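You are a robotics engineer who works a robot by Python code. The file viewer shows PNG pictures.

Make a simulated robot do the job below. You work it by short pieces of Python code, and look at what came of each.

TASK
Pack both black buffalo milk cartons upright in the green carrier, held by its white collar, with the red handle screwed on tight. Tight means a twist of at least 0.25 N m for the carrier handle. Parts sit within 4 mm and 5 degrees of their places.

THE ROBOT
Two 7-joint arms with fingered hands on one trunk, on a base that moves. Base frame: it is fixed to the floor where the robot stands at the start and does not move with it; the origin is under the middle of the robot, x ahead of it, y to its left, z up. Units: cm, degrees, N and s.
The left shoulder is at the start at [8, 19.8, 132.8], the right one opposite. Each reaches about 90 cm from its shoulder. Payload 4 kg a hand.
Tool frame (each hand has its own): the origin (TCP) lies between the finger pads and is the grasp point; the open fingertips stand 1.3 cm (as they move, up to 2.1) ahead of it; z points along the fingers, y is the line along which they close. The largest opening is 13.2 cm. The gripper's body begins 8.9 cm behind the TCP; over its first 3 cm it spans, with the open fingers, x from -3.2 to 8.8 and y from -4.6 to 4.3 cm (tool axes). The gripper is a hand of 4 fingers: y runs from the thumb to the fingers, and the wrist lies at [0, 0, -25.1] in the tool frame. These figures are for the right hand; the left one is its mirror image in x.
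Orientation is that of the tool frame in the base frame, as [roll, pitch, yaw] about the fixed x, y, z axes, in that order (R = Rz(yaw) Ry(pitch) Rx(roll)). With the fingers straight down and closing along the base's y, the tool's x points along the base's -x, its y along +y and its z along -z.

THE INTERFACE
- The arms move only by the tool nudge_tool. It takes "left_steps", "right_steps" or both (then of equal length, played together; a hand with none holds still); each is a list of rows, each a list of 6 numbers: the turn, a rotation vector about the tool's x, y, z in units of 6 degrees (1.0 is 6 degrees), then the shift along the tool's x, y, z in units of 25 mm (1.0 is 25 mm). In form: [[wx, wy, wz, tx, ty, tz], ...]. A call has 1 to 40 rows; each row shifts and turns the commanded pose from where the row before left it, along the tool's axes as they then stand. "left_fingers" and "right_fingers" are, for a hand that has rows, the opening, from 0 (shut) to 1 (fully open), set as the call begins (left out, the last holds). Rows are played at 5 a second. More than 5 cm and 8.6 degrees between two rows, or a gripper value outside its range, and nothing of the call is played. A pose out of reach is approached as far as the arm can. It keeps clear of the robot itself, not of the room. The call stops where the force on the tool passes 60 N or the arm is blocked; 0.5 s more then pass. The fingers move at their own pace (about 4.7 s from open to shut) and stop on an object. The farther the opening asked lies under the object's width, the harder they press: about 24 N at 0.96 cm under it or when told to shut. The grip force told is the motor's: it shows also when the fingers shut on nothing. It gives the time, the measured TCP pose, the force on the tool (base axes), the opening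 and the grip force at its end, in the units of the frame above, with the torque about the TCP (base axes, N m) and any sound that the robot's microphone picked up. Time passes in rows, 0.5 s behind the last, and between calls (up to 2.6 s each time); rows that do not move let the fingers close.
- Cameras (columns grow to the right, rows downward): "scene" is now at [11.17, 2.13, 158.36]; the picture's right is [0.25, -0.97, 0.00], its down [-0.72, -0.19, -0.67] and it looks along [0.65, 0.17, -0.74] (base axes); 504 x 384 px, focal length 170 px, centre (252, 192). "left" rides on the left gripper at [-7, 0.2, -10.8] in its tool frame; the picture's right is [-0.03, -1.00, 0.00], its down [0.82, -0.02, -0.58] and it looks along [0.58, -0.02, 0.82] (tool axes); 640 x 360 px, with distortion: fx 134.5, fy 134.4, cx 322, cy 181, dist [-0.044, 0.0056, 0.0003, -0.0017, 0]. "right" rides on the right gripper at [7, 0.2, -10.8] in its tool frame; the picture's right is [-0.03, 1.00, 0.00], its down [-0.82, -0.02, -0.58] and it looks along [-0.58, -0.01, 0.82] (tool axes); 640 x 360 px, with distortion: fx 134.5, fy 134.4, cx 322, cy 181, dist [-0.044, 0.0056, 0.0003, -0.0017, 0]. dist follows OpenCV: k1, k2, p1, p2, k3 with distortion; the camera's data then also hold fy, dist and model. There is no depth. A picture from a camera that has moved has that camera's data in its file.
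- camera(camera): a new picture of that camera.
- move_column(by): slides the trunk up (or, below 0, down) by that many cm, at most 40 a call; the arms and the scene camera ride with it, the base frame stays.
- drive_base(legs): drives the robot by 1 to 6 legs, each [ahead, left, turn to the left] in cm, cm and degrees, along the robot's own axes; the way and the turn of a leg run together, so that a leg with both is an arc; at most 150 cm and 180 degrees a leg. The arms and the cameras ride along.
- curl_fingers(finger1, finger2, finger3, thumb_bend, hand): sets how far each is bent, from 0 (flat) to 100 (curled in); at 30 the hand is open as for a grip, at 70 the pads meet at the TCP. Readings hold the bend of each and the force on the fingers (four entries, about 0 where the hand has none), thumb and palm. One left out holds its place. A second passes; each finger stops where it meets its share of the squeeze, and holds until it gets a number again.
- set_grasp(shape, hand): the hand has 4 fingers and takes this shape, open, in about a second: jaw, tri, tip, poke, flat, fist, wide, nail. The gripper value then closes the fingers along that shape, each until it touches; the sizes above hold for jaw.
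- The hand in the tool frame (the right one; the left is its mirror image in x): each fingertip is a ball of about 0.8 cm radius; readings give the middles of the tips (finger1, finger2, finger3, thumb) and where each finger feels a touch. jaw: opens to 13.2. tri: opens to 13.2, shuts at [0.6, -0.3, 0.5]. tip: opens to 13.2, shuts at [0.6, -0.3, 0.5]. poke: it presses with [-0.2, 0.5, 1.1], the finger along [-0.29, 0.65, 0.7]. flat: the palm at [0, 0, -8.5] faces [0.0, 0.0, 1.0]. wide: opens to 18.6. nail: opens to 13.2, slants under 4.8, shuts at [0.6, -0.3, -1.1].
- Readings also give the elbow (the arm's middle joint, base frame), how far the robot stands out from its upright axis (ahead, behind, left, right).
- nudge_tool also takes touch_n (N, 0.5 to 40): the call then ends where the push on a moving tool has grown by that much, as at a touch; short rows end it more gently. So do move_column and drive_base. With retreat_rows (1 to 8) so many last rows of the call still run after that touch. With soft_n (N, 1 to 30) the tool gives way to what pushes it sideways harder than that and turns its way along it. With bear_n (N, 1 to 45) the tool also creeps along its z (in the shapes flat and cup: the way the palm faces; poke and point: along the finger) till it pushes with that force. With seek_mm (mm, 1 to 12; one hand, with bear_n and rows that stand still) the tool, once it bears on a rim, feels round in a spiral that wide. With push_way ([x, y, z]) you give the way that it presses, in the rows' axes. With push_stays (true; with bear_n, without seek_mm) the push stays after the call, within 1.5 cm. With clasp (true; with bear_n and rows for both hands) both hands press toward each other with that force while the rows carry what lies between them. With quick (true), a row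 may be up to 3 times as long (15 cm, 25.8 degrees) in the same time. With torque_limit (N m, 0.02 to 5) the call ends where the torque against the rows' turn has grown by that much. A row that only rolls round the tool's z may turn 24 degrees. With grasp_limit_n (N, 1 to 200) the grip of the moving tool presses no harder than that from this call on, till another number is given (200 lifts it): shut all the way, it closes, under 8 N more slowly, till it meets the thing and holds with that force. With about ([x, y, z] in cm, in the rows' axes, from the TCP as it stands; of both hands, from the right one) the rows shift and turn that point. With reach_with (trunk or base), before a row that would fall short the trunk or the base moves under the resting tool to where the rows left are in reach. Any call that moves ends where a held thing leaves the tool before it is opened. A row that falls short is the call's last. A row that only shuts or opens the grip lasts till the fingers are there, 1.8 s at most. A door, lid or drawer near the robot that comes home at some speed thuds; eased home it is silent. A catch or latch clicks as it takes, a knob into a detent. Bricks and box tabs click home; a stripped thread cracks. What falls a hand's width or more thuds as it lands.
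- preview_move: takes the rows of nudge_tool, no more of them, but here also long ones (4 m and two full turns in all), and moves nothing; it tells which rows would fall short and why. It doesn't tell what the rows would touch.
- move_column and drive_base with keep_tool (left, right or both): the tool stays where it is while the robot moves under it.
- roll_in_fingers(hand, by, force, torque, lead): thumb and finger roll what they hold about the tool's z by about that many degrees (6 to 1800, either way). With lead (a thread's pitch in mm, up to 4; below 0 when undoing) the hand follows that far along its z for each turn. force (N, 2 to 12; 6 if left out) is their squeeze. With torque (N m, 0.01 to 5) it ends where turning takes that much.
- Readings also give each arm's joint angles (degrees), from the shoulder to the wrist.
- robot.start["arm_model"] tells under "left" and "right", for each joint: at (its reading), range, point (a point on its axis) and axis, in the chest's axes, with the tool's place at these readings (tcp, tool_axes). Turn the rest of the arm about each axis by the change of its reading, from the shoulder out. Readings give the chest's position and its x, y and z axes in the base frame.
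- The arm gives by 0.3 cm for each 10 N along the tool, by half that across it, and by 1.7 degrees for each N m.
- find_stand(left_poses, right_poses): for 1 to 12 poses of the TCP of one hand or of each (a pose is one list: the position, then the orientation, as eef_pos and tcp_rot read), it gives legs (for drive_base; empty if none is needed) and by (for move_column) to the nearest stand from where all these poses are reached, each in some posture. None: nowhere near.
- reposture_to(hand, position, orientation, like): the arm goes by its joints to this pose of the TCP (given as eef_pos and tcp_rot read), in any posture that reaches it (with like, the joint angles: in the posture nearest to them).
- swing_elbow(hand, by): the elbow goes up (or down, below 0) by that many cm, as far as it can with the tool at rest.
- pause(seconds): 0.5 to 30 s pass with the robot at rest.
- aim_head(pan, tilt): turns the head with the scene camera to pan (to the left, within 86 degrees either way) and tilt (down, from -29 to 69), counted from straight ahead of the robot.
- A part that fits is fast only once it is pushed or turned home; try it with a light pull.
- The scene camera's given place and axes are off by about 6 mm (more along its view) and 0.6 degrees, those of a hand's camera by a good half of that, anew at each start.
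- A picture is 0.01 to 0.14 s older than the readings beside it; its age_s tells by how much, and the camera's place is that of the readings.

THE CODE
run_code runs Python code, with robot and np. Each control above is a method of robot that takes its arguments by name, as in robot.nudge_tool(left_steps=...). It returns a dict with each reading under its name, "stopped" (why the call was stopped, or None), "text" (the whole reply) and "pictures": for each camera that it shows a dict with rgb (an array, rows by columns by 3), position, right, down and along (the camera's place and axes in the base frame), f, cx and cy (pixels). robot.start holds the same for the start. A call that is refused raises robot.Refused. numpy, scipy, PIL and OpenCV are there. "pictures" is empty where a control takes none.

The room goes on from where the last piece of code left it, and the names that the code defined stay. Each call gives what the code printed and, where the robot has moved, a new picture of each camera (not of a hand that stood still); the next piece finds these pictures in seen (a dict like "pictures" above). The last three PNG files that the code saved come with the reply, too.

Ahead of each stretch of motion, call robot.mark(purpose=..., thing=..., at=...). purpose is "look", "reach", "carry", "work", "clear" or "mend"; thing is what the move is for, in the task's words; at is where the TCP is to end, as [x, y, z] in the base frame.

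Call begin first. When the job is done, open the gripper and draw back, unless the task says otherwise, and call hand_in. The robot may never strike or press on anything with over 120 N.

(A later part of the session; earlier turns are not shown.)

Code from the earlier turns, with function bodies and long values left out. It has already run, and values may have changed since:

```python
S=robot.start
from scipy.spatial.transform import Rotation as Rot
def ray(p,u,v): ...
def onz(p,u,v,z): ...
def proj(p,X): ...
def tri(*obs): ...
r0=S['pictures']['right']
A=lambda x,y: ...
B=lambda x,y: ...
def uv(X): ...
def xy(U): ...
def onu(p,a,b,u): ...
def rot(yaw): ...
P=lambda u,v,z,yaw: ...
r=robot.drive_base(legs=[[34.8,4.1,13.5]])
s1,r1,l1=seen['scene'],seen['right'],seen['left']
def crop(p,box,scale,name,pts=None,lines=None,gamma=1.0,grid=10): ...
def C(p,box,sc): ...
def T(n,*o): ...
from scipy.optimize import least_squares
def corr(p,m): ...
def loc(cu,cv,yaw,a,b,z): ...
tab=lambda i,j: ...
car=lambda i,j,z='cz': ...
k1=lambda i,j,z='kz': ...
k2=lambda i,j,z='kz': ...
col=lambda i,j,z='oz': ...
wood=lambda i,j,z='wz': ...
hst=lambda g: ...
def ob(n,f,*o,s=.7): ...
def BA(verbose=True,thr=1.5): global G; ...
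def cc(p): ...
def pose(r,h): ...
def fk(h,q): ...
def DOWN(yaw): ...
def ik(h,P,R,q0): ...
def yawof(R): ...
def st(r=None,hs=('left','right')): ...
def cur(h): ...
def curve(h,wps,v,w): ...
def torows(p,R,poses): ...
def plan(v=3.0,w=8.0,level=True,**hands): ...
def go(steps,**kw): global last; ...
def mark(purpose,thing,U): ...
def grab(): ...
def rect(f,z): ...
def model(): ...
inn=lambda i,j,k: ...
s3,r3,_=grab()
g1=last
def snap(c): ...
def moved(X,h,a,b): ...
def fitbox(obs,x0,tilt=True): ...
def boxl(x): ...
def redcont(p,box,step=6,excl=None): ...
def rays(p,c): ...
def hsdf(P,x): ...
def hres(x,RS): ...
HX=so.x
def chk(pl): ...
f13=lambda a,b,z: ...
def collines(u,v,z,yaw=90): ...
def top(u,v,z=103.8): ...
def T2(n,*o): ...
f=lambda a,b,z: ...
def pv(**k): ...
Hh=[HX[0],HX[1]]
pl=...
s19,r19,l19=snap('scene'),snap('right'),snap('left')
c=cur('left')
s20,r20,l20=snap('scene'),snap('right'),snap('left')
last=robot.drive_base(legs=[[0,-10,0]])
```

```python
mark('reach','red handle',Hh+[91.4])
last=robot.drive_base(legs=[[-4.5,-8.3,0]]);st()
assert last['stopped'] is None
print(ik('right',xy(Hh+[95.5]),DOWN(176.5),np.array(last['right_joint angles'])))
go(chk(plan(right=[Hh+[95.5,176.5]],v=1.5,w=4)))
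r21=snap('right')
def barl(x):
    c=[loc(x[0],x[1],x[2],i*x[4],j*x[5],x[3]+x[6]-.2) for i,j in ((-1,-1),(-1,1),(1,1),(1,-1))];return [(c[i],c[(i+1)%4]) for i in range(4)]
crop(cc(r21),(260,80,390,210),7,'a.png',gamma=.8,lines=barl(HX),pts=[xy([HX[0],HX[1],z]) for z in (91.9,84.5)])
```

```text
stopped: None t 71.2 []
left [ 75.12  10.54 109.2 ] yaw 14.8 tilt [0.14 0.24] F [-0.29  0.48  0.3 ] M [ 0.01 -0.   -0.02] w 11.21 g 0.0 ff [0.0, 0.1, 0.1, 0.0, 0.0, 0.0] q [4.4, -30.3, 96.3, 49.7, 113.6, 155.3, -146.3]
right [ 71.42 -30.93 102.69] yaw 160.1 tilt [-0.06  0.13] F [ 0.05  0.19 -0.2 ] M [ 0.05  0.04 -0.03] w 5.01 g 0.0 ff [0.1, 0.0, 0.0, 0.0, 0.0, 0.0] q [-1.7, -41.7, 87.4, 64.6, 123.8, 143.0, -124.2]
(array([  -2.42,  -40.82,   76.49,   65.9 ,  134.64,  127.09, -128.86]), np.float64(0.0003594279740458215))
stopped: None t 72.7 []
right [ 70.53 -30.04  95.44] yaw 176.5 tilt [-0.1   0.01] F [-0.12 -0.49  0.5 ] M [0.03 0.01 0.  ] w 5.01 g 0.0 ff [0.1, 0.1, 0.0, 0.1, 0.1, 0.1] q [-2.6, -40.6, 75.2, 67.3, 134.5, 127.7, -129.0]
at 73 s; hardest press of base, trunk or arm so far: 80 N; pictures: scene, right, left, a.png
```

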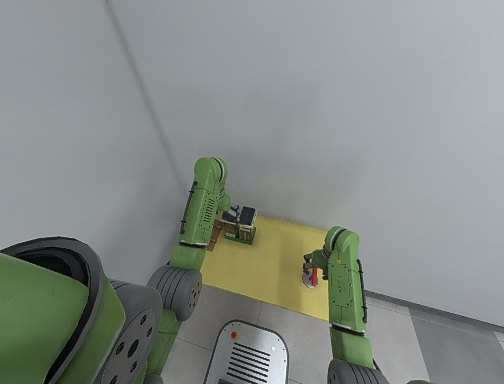

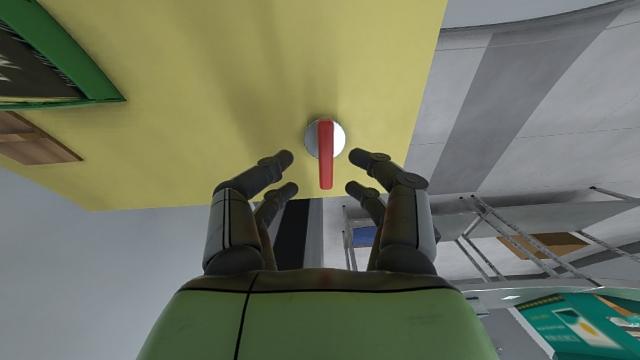

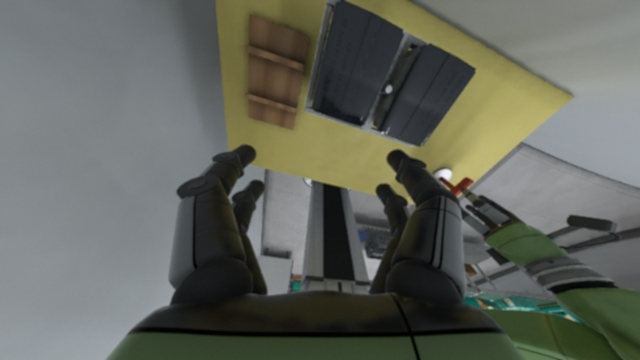

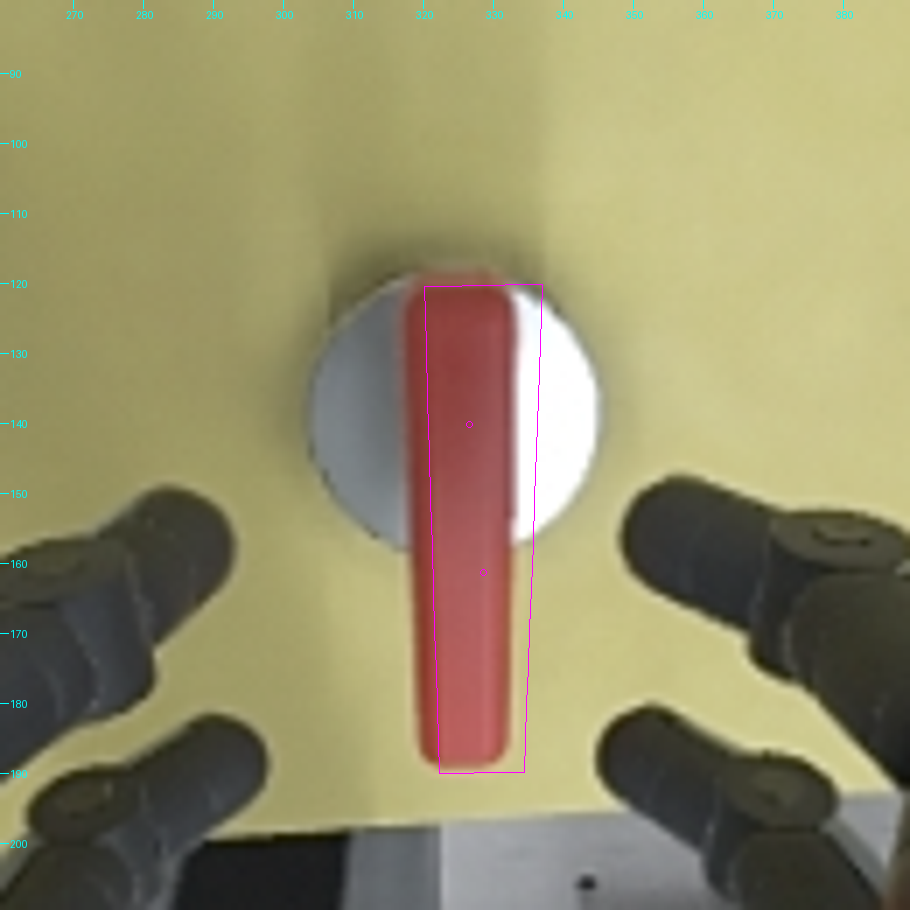

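```python
l21=seen['left'];l21['cam']='l'
p_,R_=pose(last,'right')
print(last['right_fingertips'],R_.inv().apply(r21['position']-p_),R_.inv().apply(cc(r21)['position']-p_),R_.inv().apply(r21['along']))
rr=robot.camera(camera='right');st(rr,['right'])
RS1=[rays(r21,redcont(r21,(290,100,360,200),step=4))]
def fitH(RS1,x0,idx):
    def full(y):
        x=np.array(x0,float);x[idx]=y;return x
    so=least_squares(lambda y:hres(full(y),RS1),np.array(x0)[idx],diff_step=1e-4);print(full(so.x),np.sqrt(np.mean(so.fun**2)));return full(so.x)
H1=fitH(RS1,HX,[0,1,2]);H2=fitH(RS1,HX,[0,1,2,3,5])
crop(cc(r21),(260,80,390,210),7,'a.png',gamma=.8,lines=barl(H1),pts=p_+R_.apply(last['right_fingertips']))
```

```text
[[1.74, 3.26, 0.55], [-1.8, 3.29, 0.48], [-1.84, -3.28, 0.51], [1.88, -3.28, 0.49]] [  7.     0.   -10.61] [  7.24  -0.13 -10.59] [-0.58 -0.02  0.82]
Traceback (most recent call last):
  File "code50", line 5, in <module>
    rr=robot.camera(camera='right');st(rr,['right'])
                                    ~~^^^^^^^^^^^^^^
  File "code11", line 7, in st
    print('stopped:',r['stopped'],'t',r['time_s'],[ (k,r[k]) for k in r if 'sound' in k or 'heard' in k])
                                      ~^^^^^^^^^^
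KeyError: 'time_s'
at 73 s; hardest press of base, trunk or arm so far: 80 N; pictures: none, as the robot has not moved
```

```python
def mount(p,rr,h):
    p_,R_=pose(rr,h);return R_.inv().apply(p['position']-p_),R_.inv()*Rot.from_matrix(np.stack([p['right'],p['down'],p['along']],1))
for p,rr in ((r0,S),(r1,r),(r3,g1)): 
    a,b=mount(p,rr,'right');print(a,b.as_euler('xyz',degrees=True))
Mrot=Rot.concatenate([mount(p,rr,'right')[1] for p,rr in ((r0,S),(r1,r),(r3,g1))]).mean()
def tcp_from(p):
    R=Rot.from_matrix(np.stack([p['right'],p['down'],p['along']],1))*Mrot.inv()
    return p['position']-R.apply([7,.2,-10.8]),R
ra=seen['right'];ra['cam']='r'
for p in (r21,ra,snap('right'),snap('right')):
    P_,Rr=tcp_from(p);print(uv(P_),np.degrees(uv(Rr.apply([0,0,1]))[:2]),p['age_s'])
    H1=fitH([rays(p,redcont(p,(290,100,360,200),step=4))],HX,[0,1,2])
r22=p
print(robot.camera(camera='right')['text'])
crop(cc(r22),(260,80,390,210),7,'a.png',gamma=.8,lines=barl(H1),pts=P_+Rr.apply(last['right_fingertips']))
```

```text
[  7.04   0.29 -10.87] [-35.31   0.15  91.52]
[  6.9    0.5  -10.78] [-35.34   0.06  91.58]
[  6.88   0.22 -10.72] [-35.32  -0.05  91.63]
[ 70.54 -29.82  95.25] [-0.11  0.11] 0.019
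Traceback (most recent call last):
  File "code51", line 13, in <module>
    H1=fitH([rays(p,redcont(p,(290,100,360,200),step=4))],HX,[0,1,2])
       ^^^^
NameError: name 'fitH' is not defined
at 73 s; hardest press of base, trunk or arm so far: 80 N; pictures: none, as the robot has not moved
```

```python
def fitH(RS1,x0,idx):
    def full(y):
        x=np.array(x0,float);x[idx]=y;return x
    so=least_squares(lambda y:hres(full(y),RS1),np.array(x0)[idx],diff_step=1e-4);print(full(so.x),np.sqrt(np.mean(so.fun**2)));return full(so.x)
for p in (r21,ra,snap('right'),snap('right')):
    P_,Rr=tcp_from(p);print(uv(P_),np.degrees(uv(Rr.apply([0,0,1]))[:2]),p['age_s'])
    H1=fitH([rays(p,redcont(p,(290,100,360,200),step=4))],HX,[0,1,2])
r22=p
print(robot.camera(camera='right')['text'])
crop(cc(r22),(260,80,390,210),7,'a.png',gamma=.8,lines=barl(H1),pts=P_+Rr.apply(last['right_fingertips']))
```

```text
[ 70.54 -29.82  95.25] [-0.11  0.11] 0.019
[ 70.39 -30.18  -3.4   90.92   4.47   0.84   1.02   0.5    0.53   5.76] 0.04058462107736686
[ 70.54 -29.82  95.25] [-0.11  0.11] 0.019
[ 70.39 -30.17  -3.42  90.92   4.47   0.84   1.02   0.5    0.53   5.76] 0.03815043652913403
[ 70.54 -29.82  95.25] [-0.11  0.11] 0.019
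[ 70.39 -30.18  -3.42  90.92   4.47   0.84   1.02   0.5    0.53   5.76] 0.03847263871380815
[ 70.54 -29.82  95.25] [-0.11  0.11] 0.019
[ 70.38 -30.18  -3.41  90.92   4.47   0.84   1.02   0.5    0.53   5.76] 0.038705061538249874
taken
at 73 s; hardest press of base, trunk or arm so far: 80 N; pictures: a.png
```

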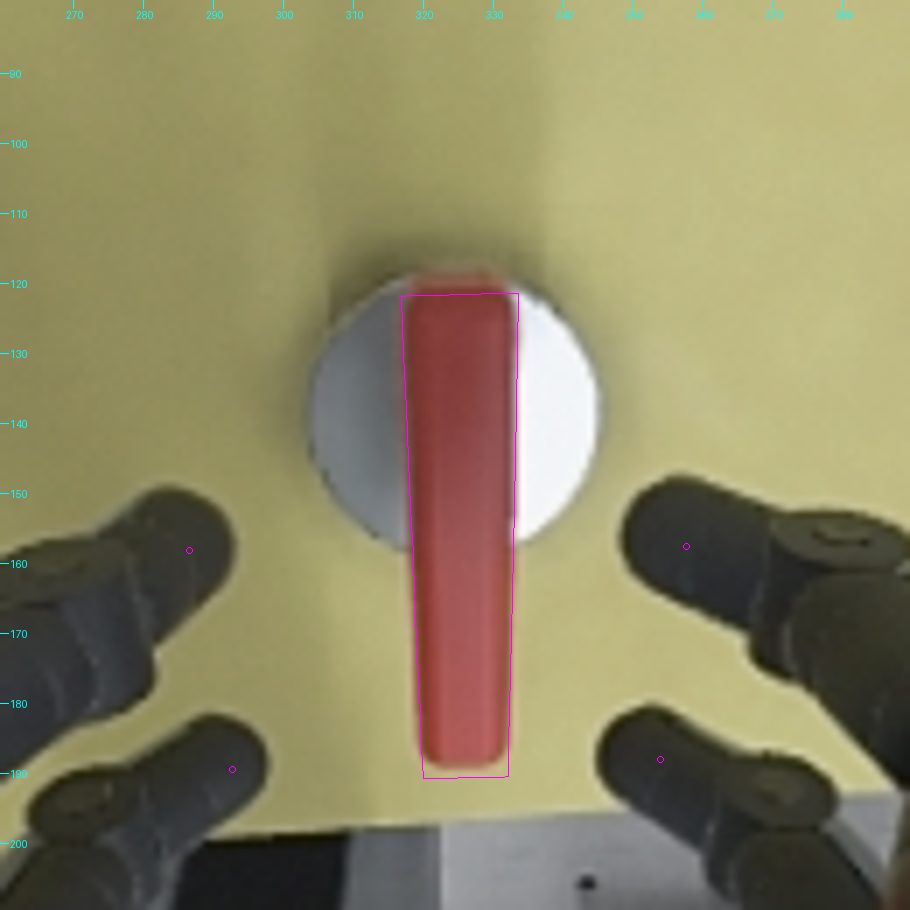

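```python
Hh=[70.42,-30.52]
go(chk(plan(right=[Hh+[93.8,176.5],Hh+[91.35,176.5]],v=.5)),touch_n=4)
r23=snap('right')
P_,Rr=tcp_from(r23);print(uv(P_))
RS1=[rays(r23,redcont(r23,(290,100,360,230),step=4))]
H1=fitH(RS1,HX,[0,1,2]);H2=fitH(RS1+[rays(r22,redcont(r22,(290,100,360,200),step=4))],HX,[0,1,2,3,4,5]);H3=fitH(RS1,HX,[0,1,2,3,5])
crop(cc(r23),(260,90,390,230),7,'a.png',gamma=.8,lines=barl(H1),pts=P_+Rr.apply(last['right_fingertips']))
```

```text
stopped: None t 74.9 []
right [ 70.6  -30.58  91.26] yaw 176.4 tilt [-0.2   0.01] F [ 1.04  0.47 -0.3 ] M [-0.01 -0.02 -0.01] w 5.01 g 0.1 ff [0.0, 0.0, 0.0, 0.1, 0.0, 0.0] q [-1.6, -37.7, 68.1, 66.6, 139.2, 119.9, -125.2]
[ 70.53 -30.42  91.38]
[ 70.4  -30.24  -3.44  90.92   4.47   0.84   1.02   0.5    0.53   5.76] 0.017037112728687256
[ 70.25 -30.2   -3.44  90.66   4.52   0.86   1.02   0.5    0.53   5.76] 0.03678139340668186
[ 70.4  -30.24  -3.44  90.92   4.47   0.84   1.02   0.5    0.53   5.76] 0.017000245538022877
at 75 s; hardest press of base, trunk or arm so far: 80 N; pictures: scene, right, a.png
```

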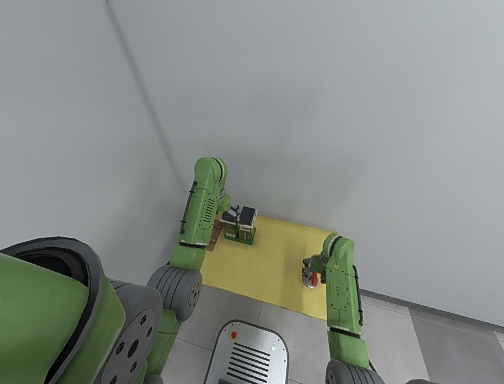

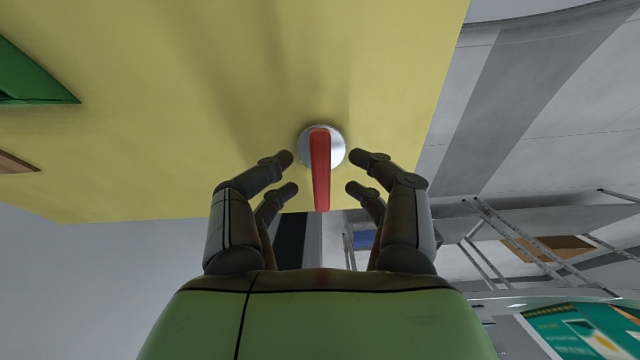

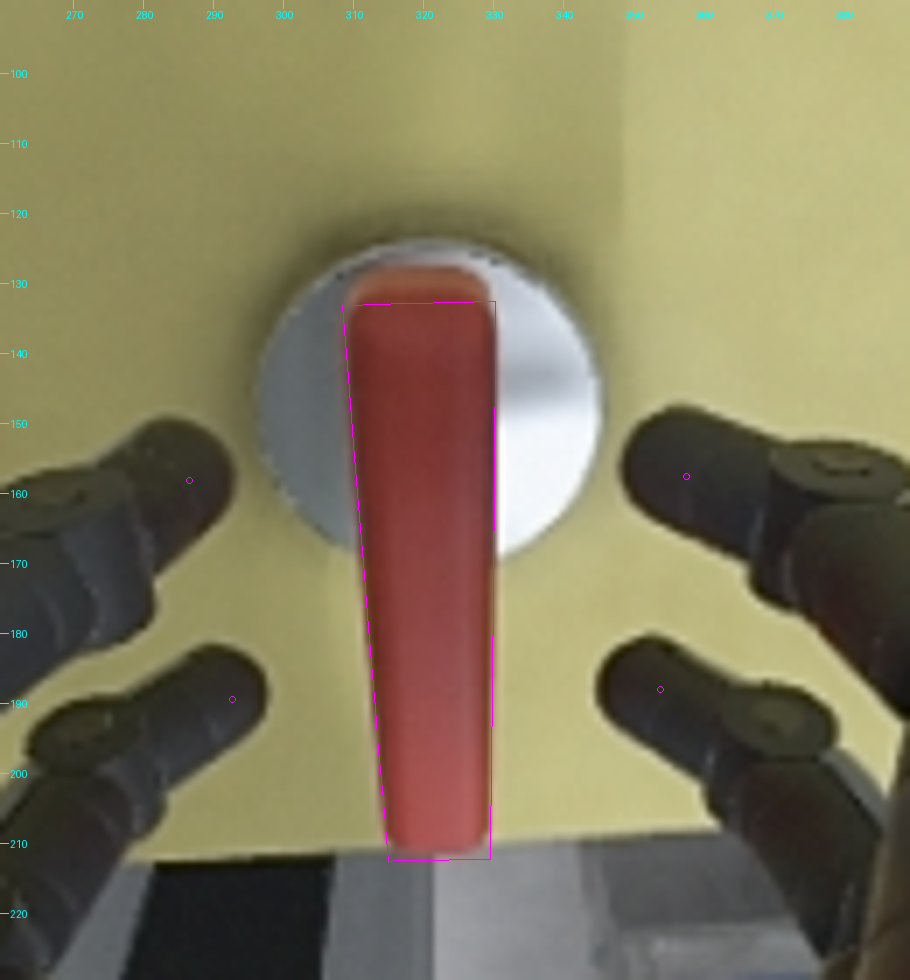

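```python
c=cur('right')
pl=plan(right=[[c[0]-.2,c[1]+.02,c[2]-.05,c[3]]],level=False);pl['right_steps']+=[[0]*6]*6
go(pl,right_fingers=0.0,grasp_limit_n=20)
g4=last;print(last.get('right_touch'))
assert 1.1<last['right_grip_width']<2.1 and min(np.array(last['right_finger forces'])[[0,1,2,4]])>4
r24=snap('right')
c=cur('right')
mark('carry','red handle',[83.8,6.4,110.5])
go(chk(plan(right=[[c[0],c[1],95,c[3]]],v=.7,level=False)),touch_n=8)
```

```text
stopped: None t 77.0 []
right [ 70.23 -30.52  91.13] yaw 176.4 tilt [-0.2   0.01] F [-0.03  0.32 -0.1 ] M [0.02 0.03 0.01] w 1.4 g 20.2 ff [17.6, 17.3, 16.4, 0.1, 18.3, 0.0] q [-1.6, -38.2, 68.0, 67.0, 139.3, 119.6, -125.1]
[[1.92, 0.97, 0.51], [-1.76, 0.9, 0.51], [-1.95, -0.94, 0.46], [1.73, -0.8, 0.45]]
stopped: None t 78.9 []
right [ 70.51 -30.68  95.28] yaw 176.4 tilt [-0.1   0.01] F [ 0.58 -0.14 -0.1 ] M [ 0.01  0.01 -0.01] w 1.4 g 19.9 ff [17.6, 17.5, 16.7, 0.1, 18.4, 0.0] q [-1.5, -41.0, 74.7, 68.0, 134.7, 127.3, -129.8]
at 79 s; hardest press of base, trunk or arm so far: 80 N; pictures: scene, right
```

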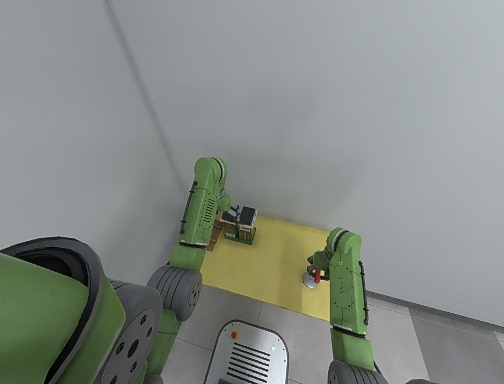

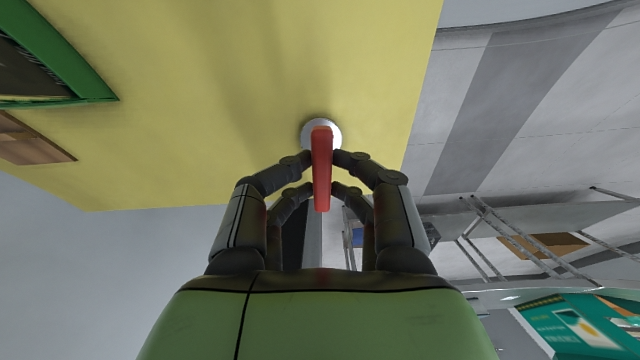

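```python
s25,r25,_=grab()
crop(cc(s25),(285,250,345,300),12,'c.png',gamma=.8)
c=cur('right')
print(ik('right',xy([79,-17,113.3]),DOWN(180),np.array(last['right_joint angles'])))
go(chk(plan(right=[[71,-30,99,177],[76,-22,109,179],[79,-17,113.3,180]],v=2.8)))
assert last['stopped'] is None
last=robot.drive_base(legs=[[4.7,12,0]]);st()
s26,r26,l26=snap('scene'),snap('right'),snap('left')
crop(cc(l26),(380,40,640,300),4,'a.png',gamma=.6,pts=[xy([83.8,6.55,103.5])])
```

```text
(array([ -19.57,   -9.71,   95.  ,   31.42,  110.47,  158.82, -139.52]), np.float64(0.0019990923471072722))
stopped: None t 82.1 []
right [ 78.61 -16.67 113.27] yaw -180.0 tilt [ 0.1 -0. ] F [ 1.48  0.57 -0.3 ] M [-0.02 -0.01  0.02] w 1.4 g 20.5 ff [17.6, 17.4, 16.8, 0.1, 18.3, 0.1] q [-19.9, -10.8, 93.9, 34.6, 107.5, 162.2, -142.1]
stopped: None t 84.1 []
left [ 80.03  23.3  108.93] yaw 15.2 tilt [-0.1  -0.03] F [-0.39  0.51 -0.2 ] M [-0.02 -0.01  0.  ] w 11.21 g 0.0 ff [0.0, 0.0, 0.1, 0.1, 0.0, 0.0] q [4.5, -30.7, 96.0, 50.3, 113.7, 155.3, -146.2]
right [ 83.16  -4.41 113.18] yaw -179.9 tilt [ 0.1 -0.2] F [ 0.22 -0.36  0.  ] M [ 0.01 -0.02  0.  ] w 1.4 g 19.7 ff [17.7, 17.5, 16.8, 0.0, 18.3, 0.0] q [-20.2, -10.9, 94.0, 34.6, 107.2, 162.1, -142.0]
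at 84 s; hardest press of base, trunk or arm so far: 80 N; pictures: scene, right, left, c.png, a.png
```

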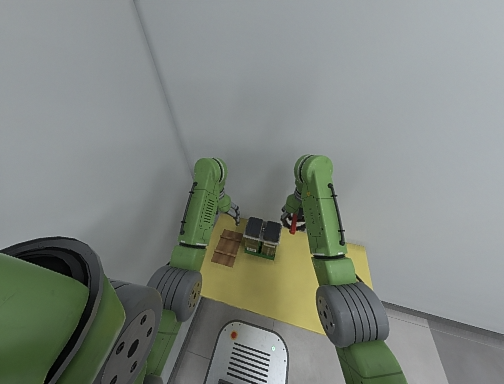

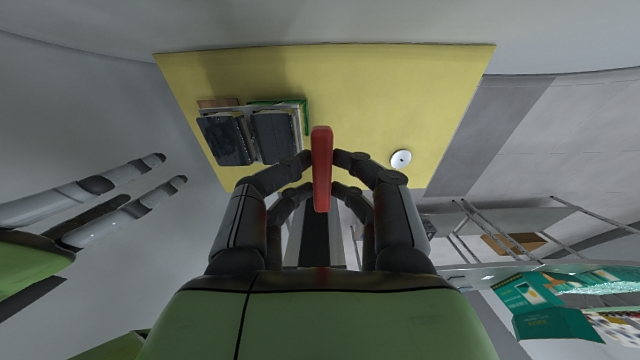

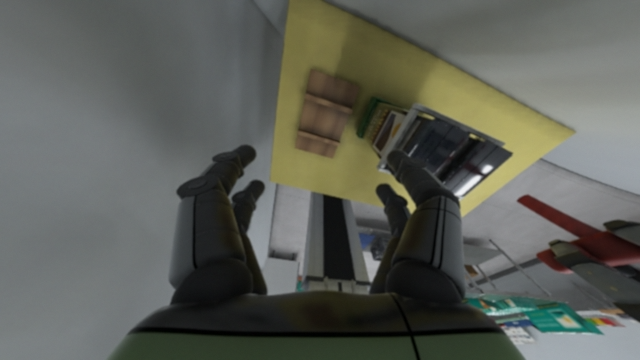

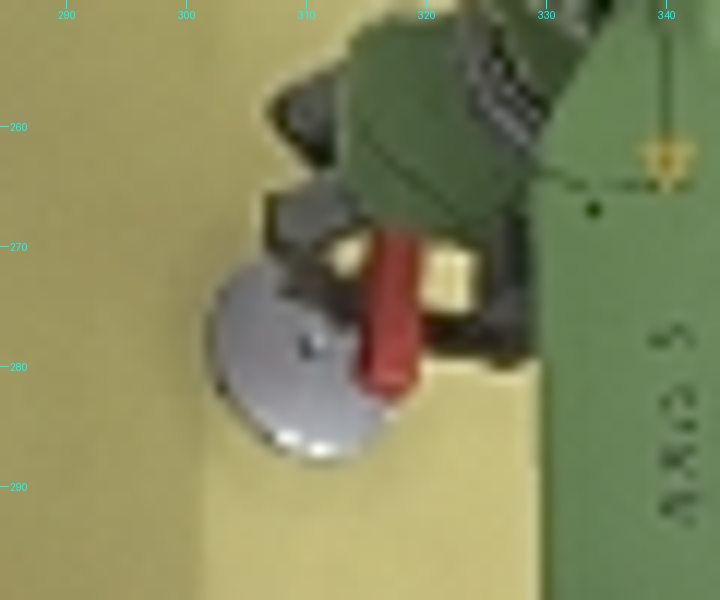

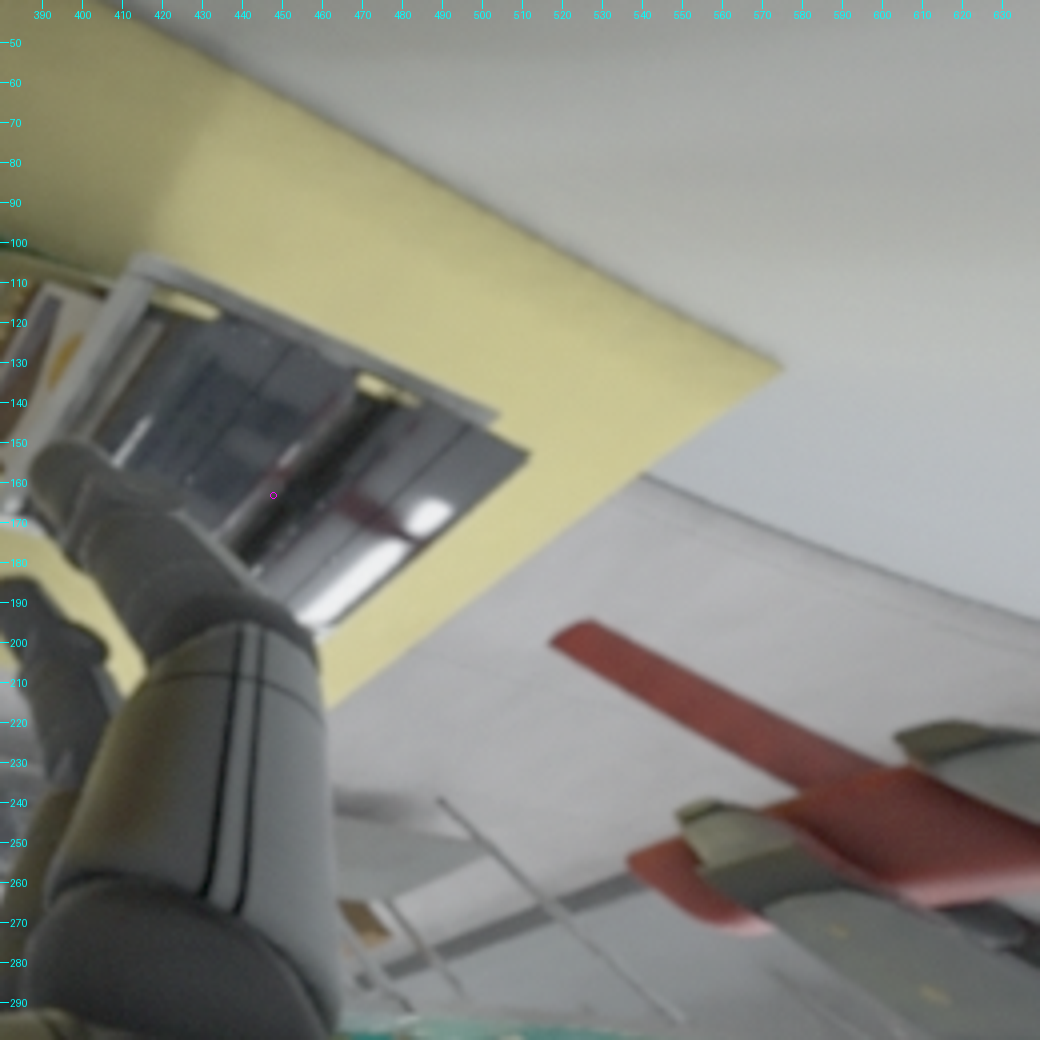

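```python
P_,Rr=tcp_from(r26);print(uv(P_))
ax=[(P_+Rr.apply([0,0,0]),P_+Rr.apply([0,0,7]))]
crop(cc(r26),(185,85,345,220),7,'a.png',gamma=.6,pts=[xy([83.87,6.34,103.23])])
crop(cc(l26),(500,175,640,280),8,'b.png',gamma=.8,lines=ax,pts=[P_+Rr.apply([0,0,z]) for z in (6,7)])
crop(cc(s26),(235,200,315,270),12,'c.png',gamma=.6,lines=ax,pts=[xy([83.87,6.34,103.23])])
```

```text
[ 83.1   -4.44 113.29]
at 84 s; hardest press of base, trunk or arm so far: 80 N; pictures: a.png, b.png, c.png
```

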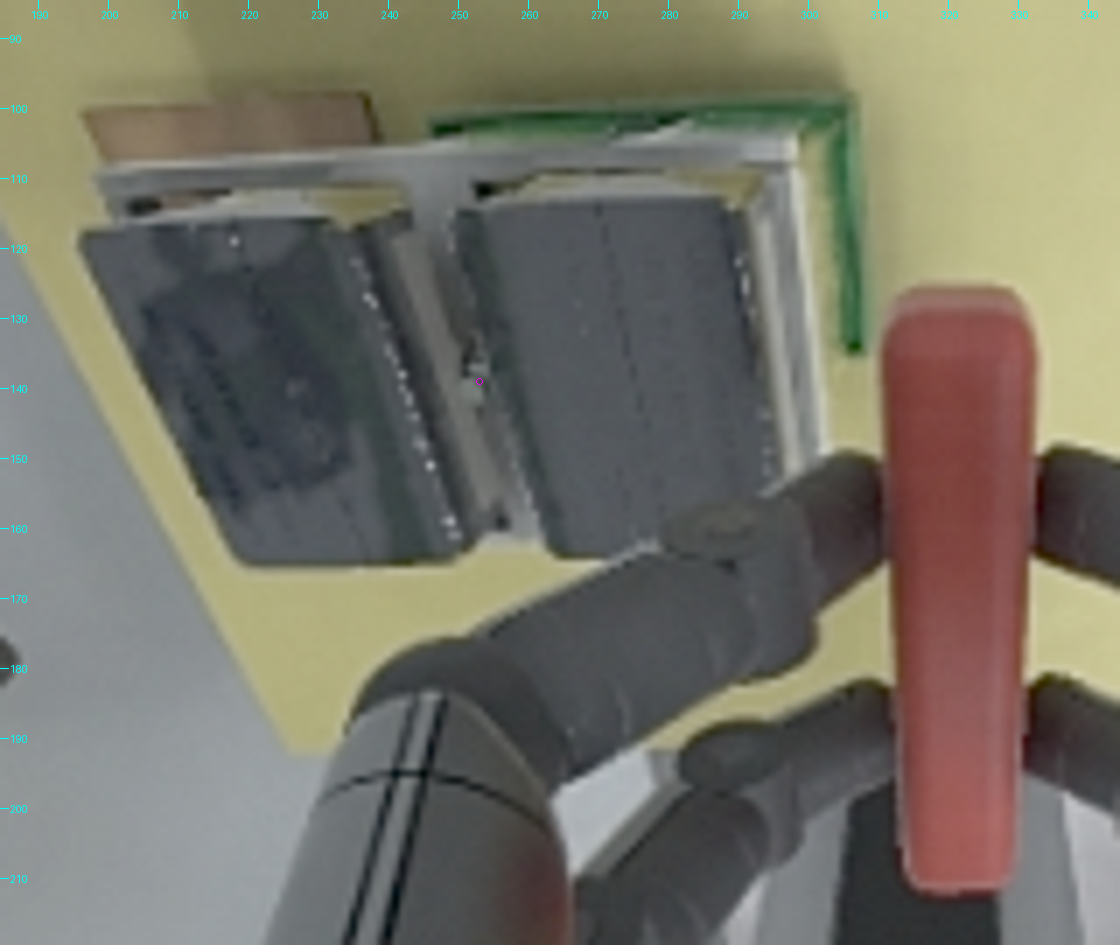

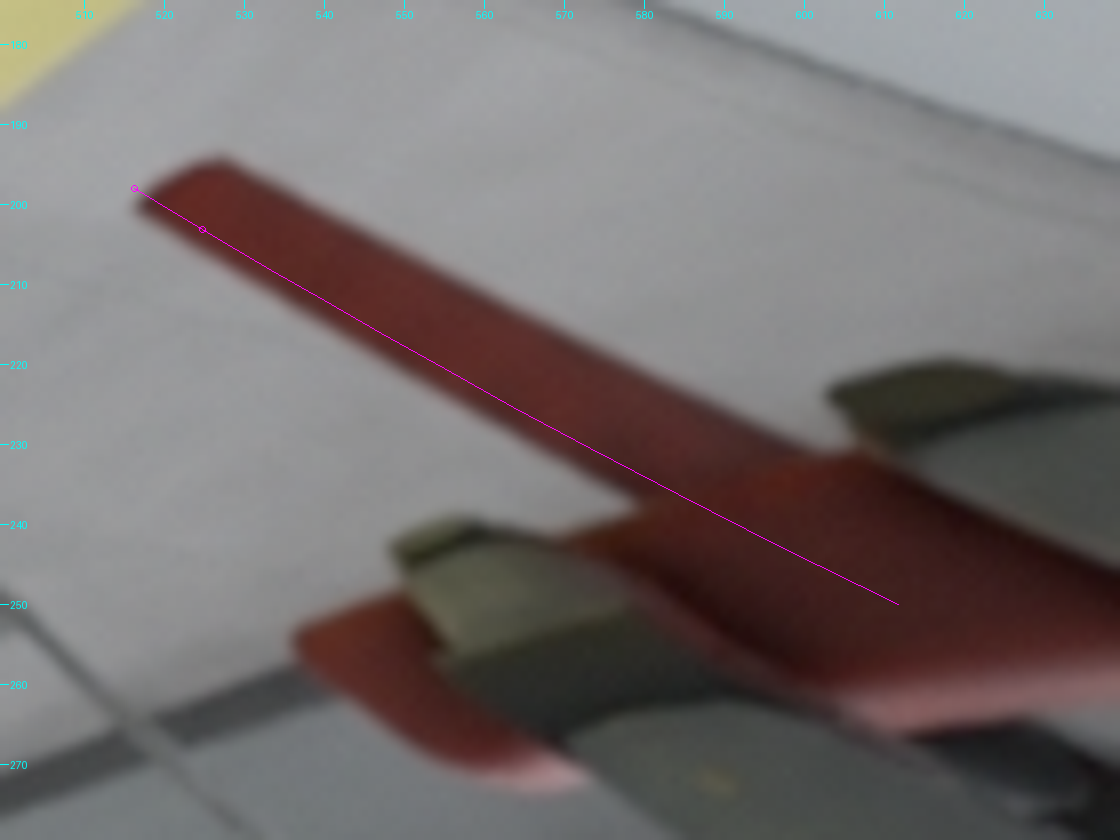

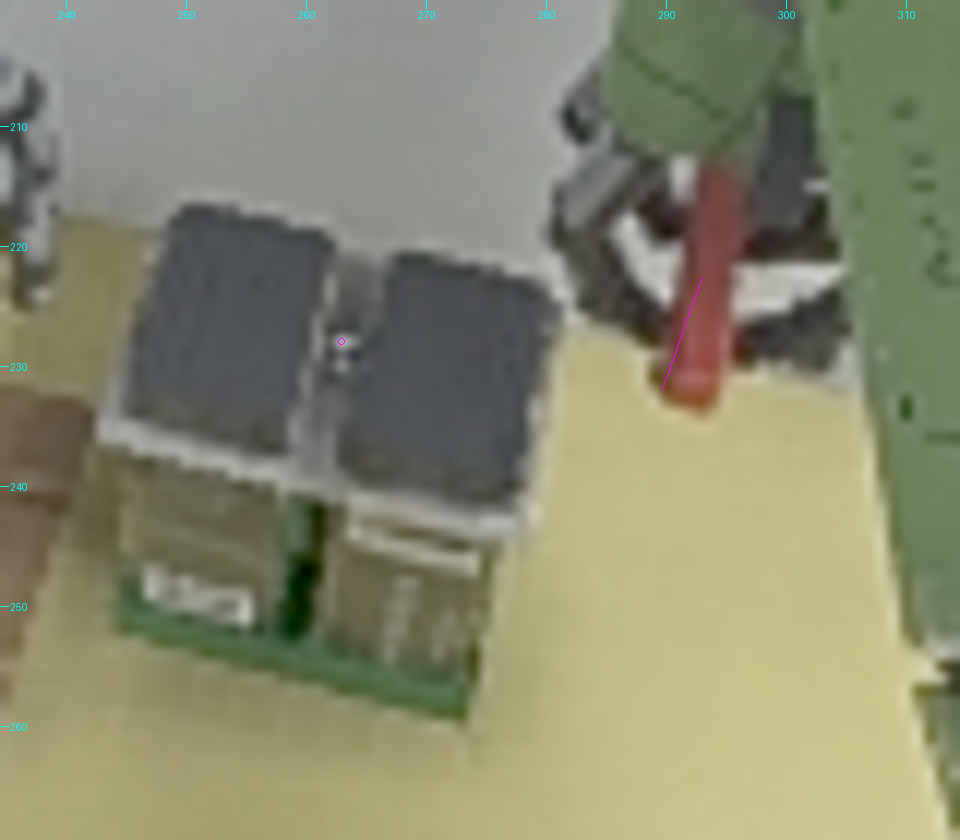

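```python
go(chk(plan(right=[[83.6,4.8,113,180],[83.72,6.34,112,180],[83.72,6.34,111.0,180]],v=1.6)))
s27,r27,l27=snap('scene'),snap('right'),snap('left')
P_,Rr=tcp_from(r27);print(uv(P_))
crop(cc(r27),(255,85,385,220),7,'a.png',gamma=.6,pts=[xy([83.87,6.34,103.23]),P_+Rr.apply([0,0,6.6])])
crop(cc(l27),(420,125,540,215),10,'b.png',gamma=.6,pts=[xy([83.8,6.55,103.5]),P_+Rr.apply([0,0,6.6])])
crop(cc(l20),(420,125,540,215),10,'c.png',gamma=.6,pts=[xy([83.8,6.55,103.5])])
```

```text
stopped: None t 86.2 []
right [ 83.71   6.06 111.07] yaw -179.9 tilt [ 0.  -0.1] F [-0.78  0.6  -0.3 ] M [-0.04 -0.04  0.01] w 1.4 g 20.5 ff [17.5, 17.8, 17.0, 0.0, 18.2, 0.0] q [-32.0, 4.8, 79.6, 28.2, 119.8, 147.8, -117.6]
[ 83.67   6.14 111.11]
at 86 s; hardest press of base, trunk or arm so far: 80 N; pictures: scene, right, a.png, b.png, c.png
```

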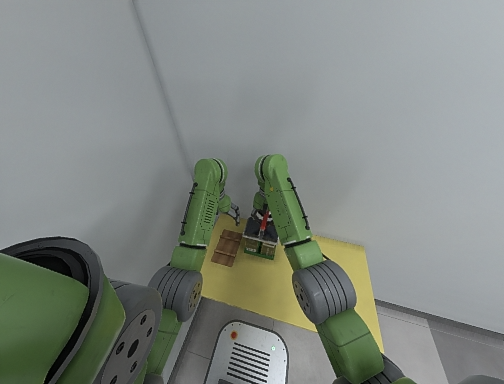

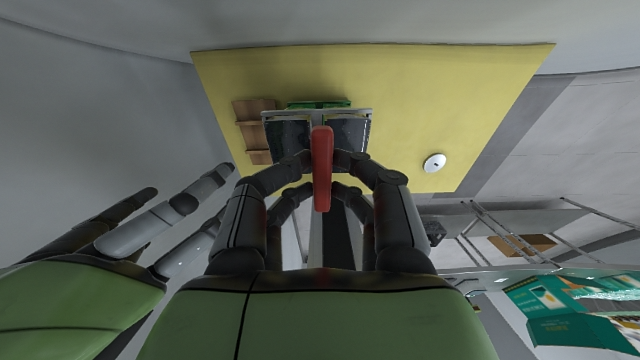

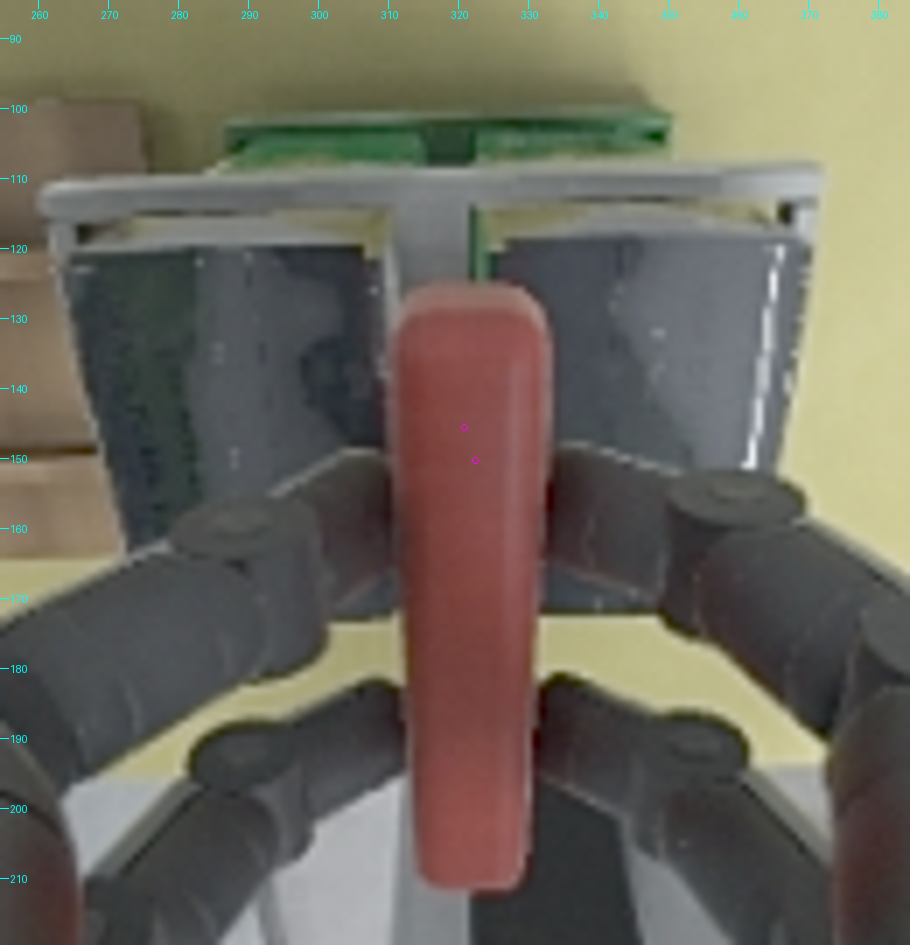

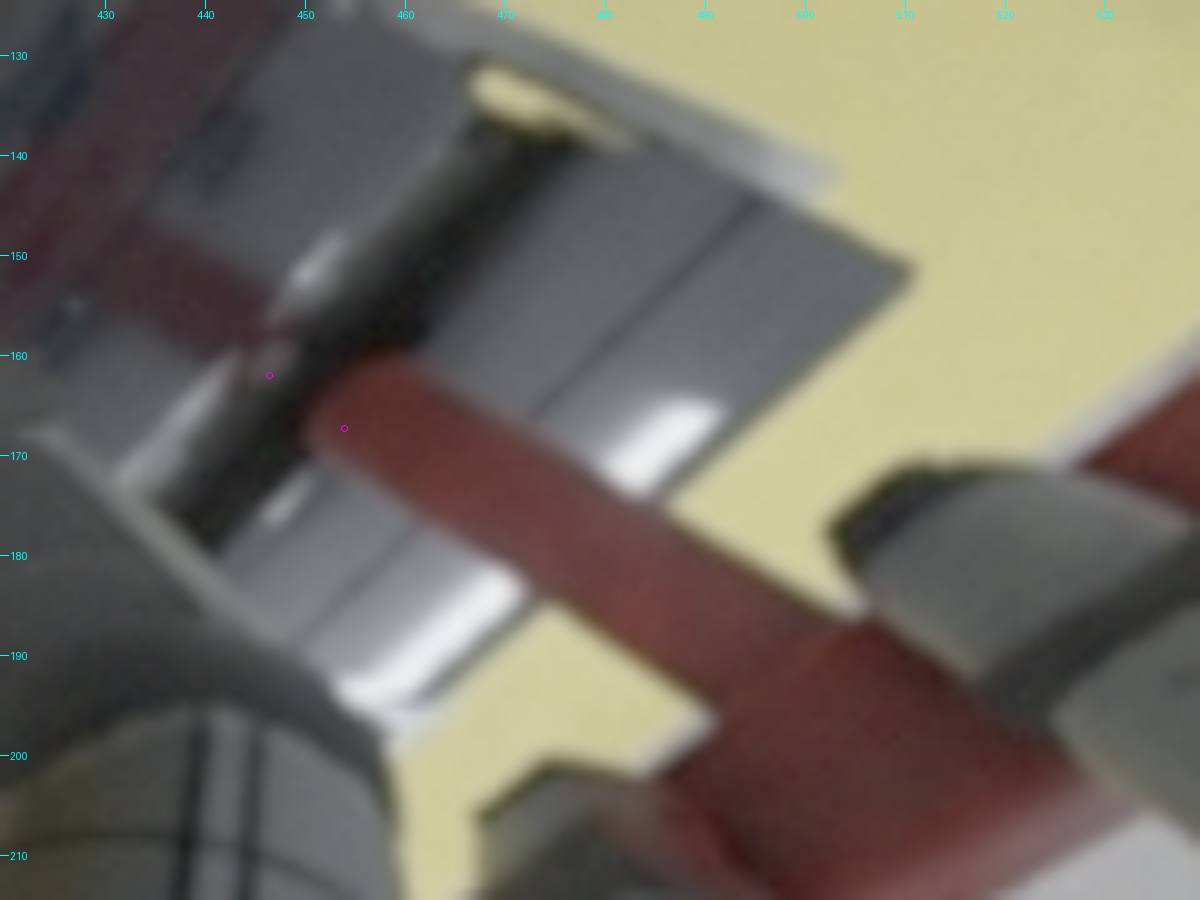

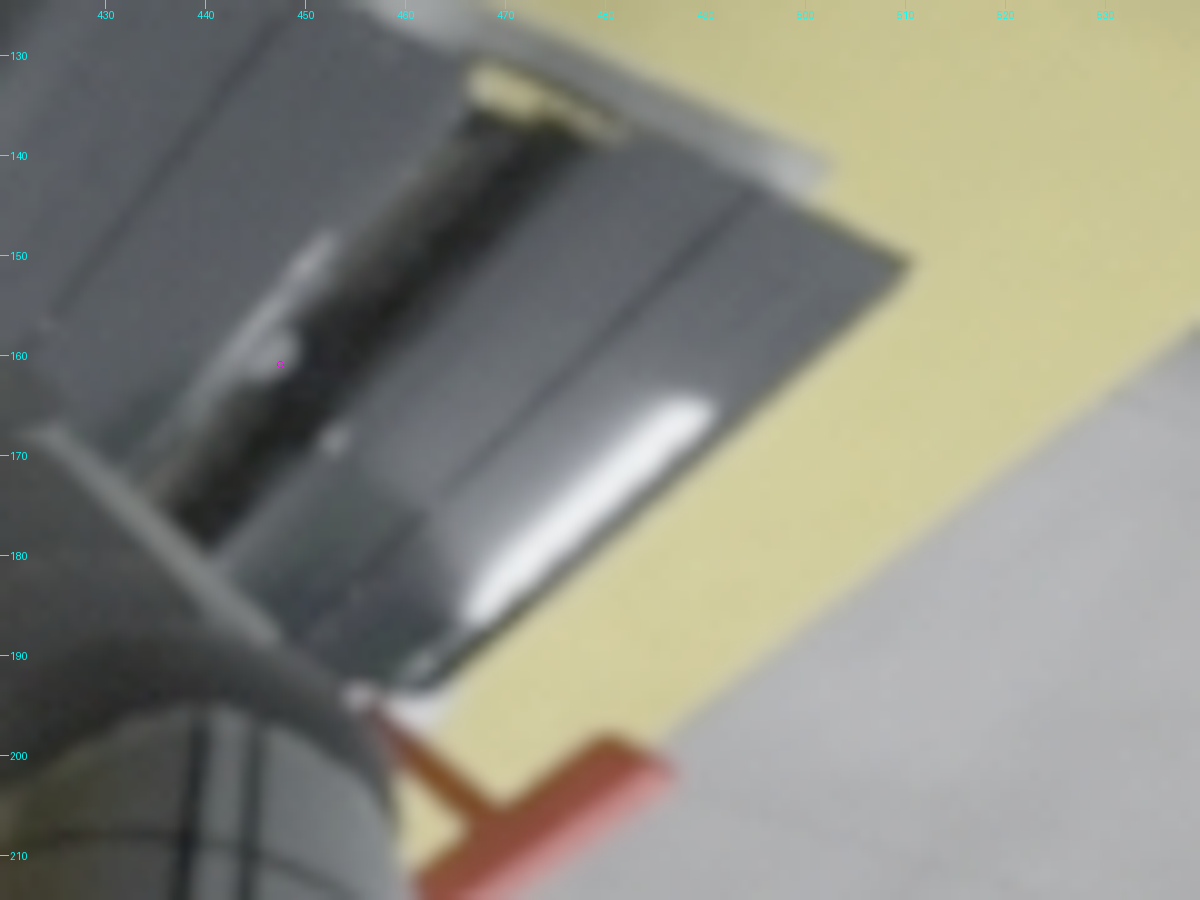

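```python
def onv(p,a,b,v):
    o,d=ray(cc(p),a,b);o=uv(o);d=uv(d);return o+d*(v-o[1])/d[1]
L27=C(l27,(420,125),10);R27=C(r27,(255,85),7)
print('stud',onv(*L27(264,356),6.55),'stem tip',onv(*L27(357,399),6.2))
for a,b in [((420,365),(325,462)),((600,468),(520,580)),((820,602),(700,697))]:
    A_,B_=onv(*L27(*a),6.2),onv(*L27(*b),6.2);print(A_,B_,(A_+B_)/2)
f=lambda a,b,z:uv(onz(cc(r27),*R27(a,b)[1:],z))
print('collar bar',f(387,210,101.7),f(470,207,101.7),'ends',f(38,188,101.7),f(824,165,101.7))
print('carrier',f(226,125,86.6),f(673,113,86.6),f(448,128,86.6))
print('cartons',f(66,255,103.8),f(378,247,103.8),f(492,243,103.8),f(812,235,103.8),f(128,555,103.8),f(778,470,103.8))
Hc=HX.copy();Hc[:4]=[83.7,6.1,0,111.11-.4]
fitH([rays(r27,redcont(r27,(290,100,360,230),step=4,excl=lambda a,b:145<b<195))],Hc,[0,1,2])
R26=C(r26,(185,85),7);f=lambda a,b,z:uv(onz(cc(r26),*R26(a,b)[1:],z))
print('r26 stud',f(482,375,103.23),f(78,232,103.8),f(462,210,103.8),f(742,203,103.8),f(96,170,101.7),f(798,138,101.7))
crop(cc(l21),(295,0,495,160),6,'a.png',gamma=.6)
crop(cc(s27),(235,200,295,265),14,'b.png',gamma=.6,lines=barl(Hc))
```

```text
stud [ 83.95   6.55 103.23] stem tip [ 84.05   6.2  104.41]
[ 84.73   6.2  104.73] [ 83.24   6.2  104.7 ] [ 83.99   6.2  104.71]
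[ 84.73   6.2  107.15] [ 83.38   6.2  107.47] [ 84.05   6.2  107.31]
[ 84.66   6.2  109.51] [ 83.42   6.2  109.53] [ 84.04   6.2  109.52]
collar bar [ 87.79   7.75 101.7 ] [ 87.81   6.12 101.7 ] ends [ 88.39  14.51 101.7 ] [ 88.48  -0.74 101.7 ]
carrier [88.2  14.06 86.6 ] [88.26 -0.61 86.6 ] [87.93  6.77 86.6 ]
cartons [ 87.53  13.43 103.8 ] [ 87.5    7.79 103.8 ] [ 87.53   5.74 103.8 ] [ 87.59  -0.01 103.8 ] [ 81.42  13.68 103.8 ] [ 83.07  -0.11 103.8 ]
[ 83.64   6.21  -1.19 110.71   4.47   0.84   1.02   0.5    0.53   5.76] 0.03330519937392574
r26 stud [ 84.     6.23 103.23] [ 87.41  13.36 103.8 ] [ 87.46   5.34 103.8 ] [ 87.4   -0.22 103.8 ] [ 88.32  14.12 101.7 ] [ 88.32  -1.14 101.7 ]
at 86 s; hardest press of base, trunk or arm so far: 80 N; pictures: a.png, b.png
```

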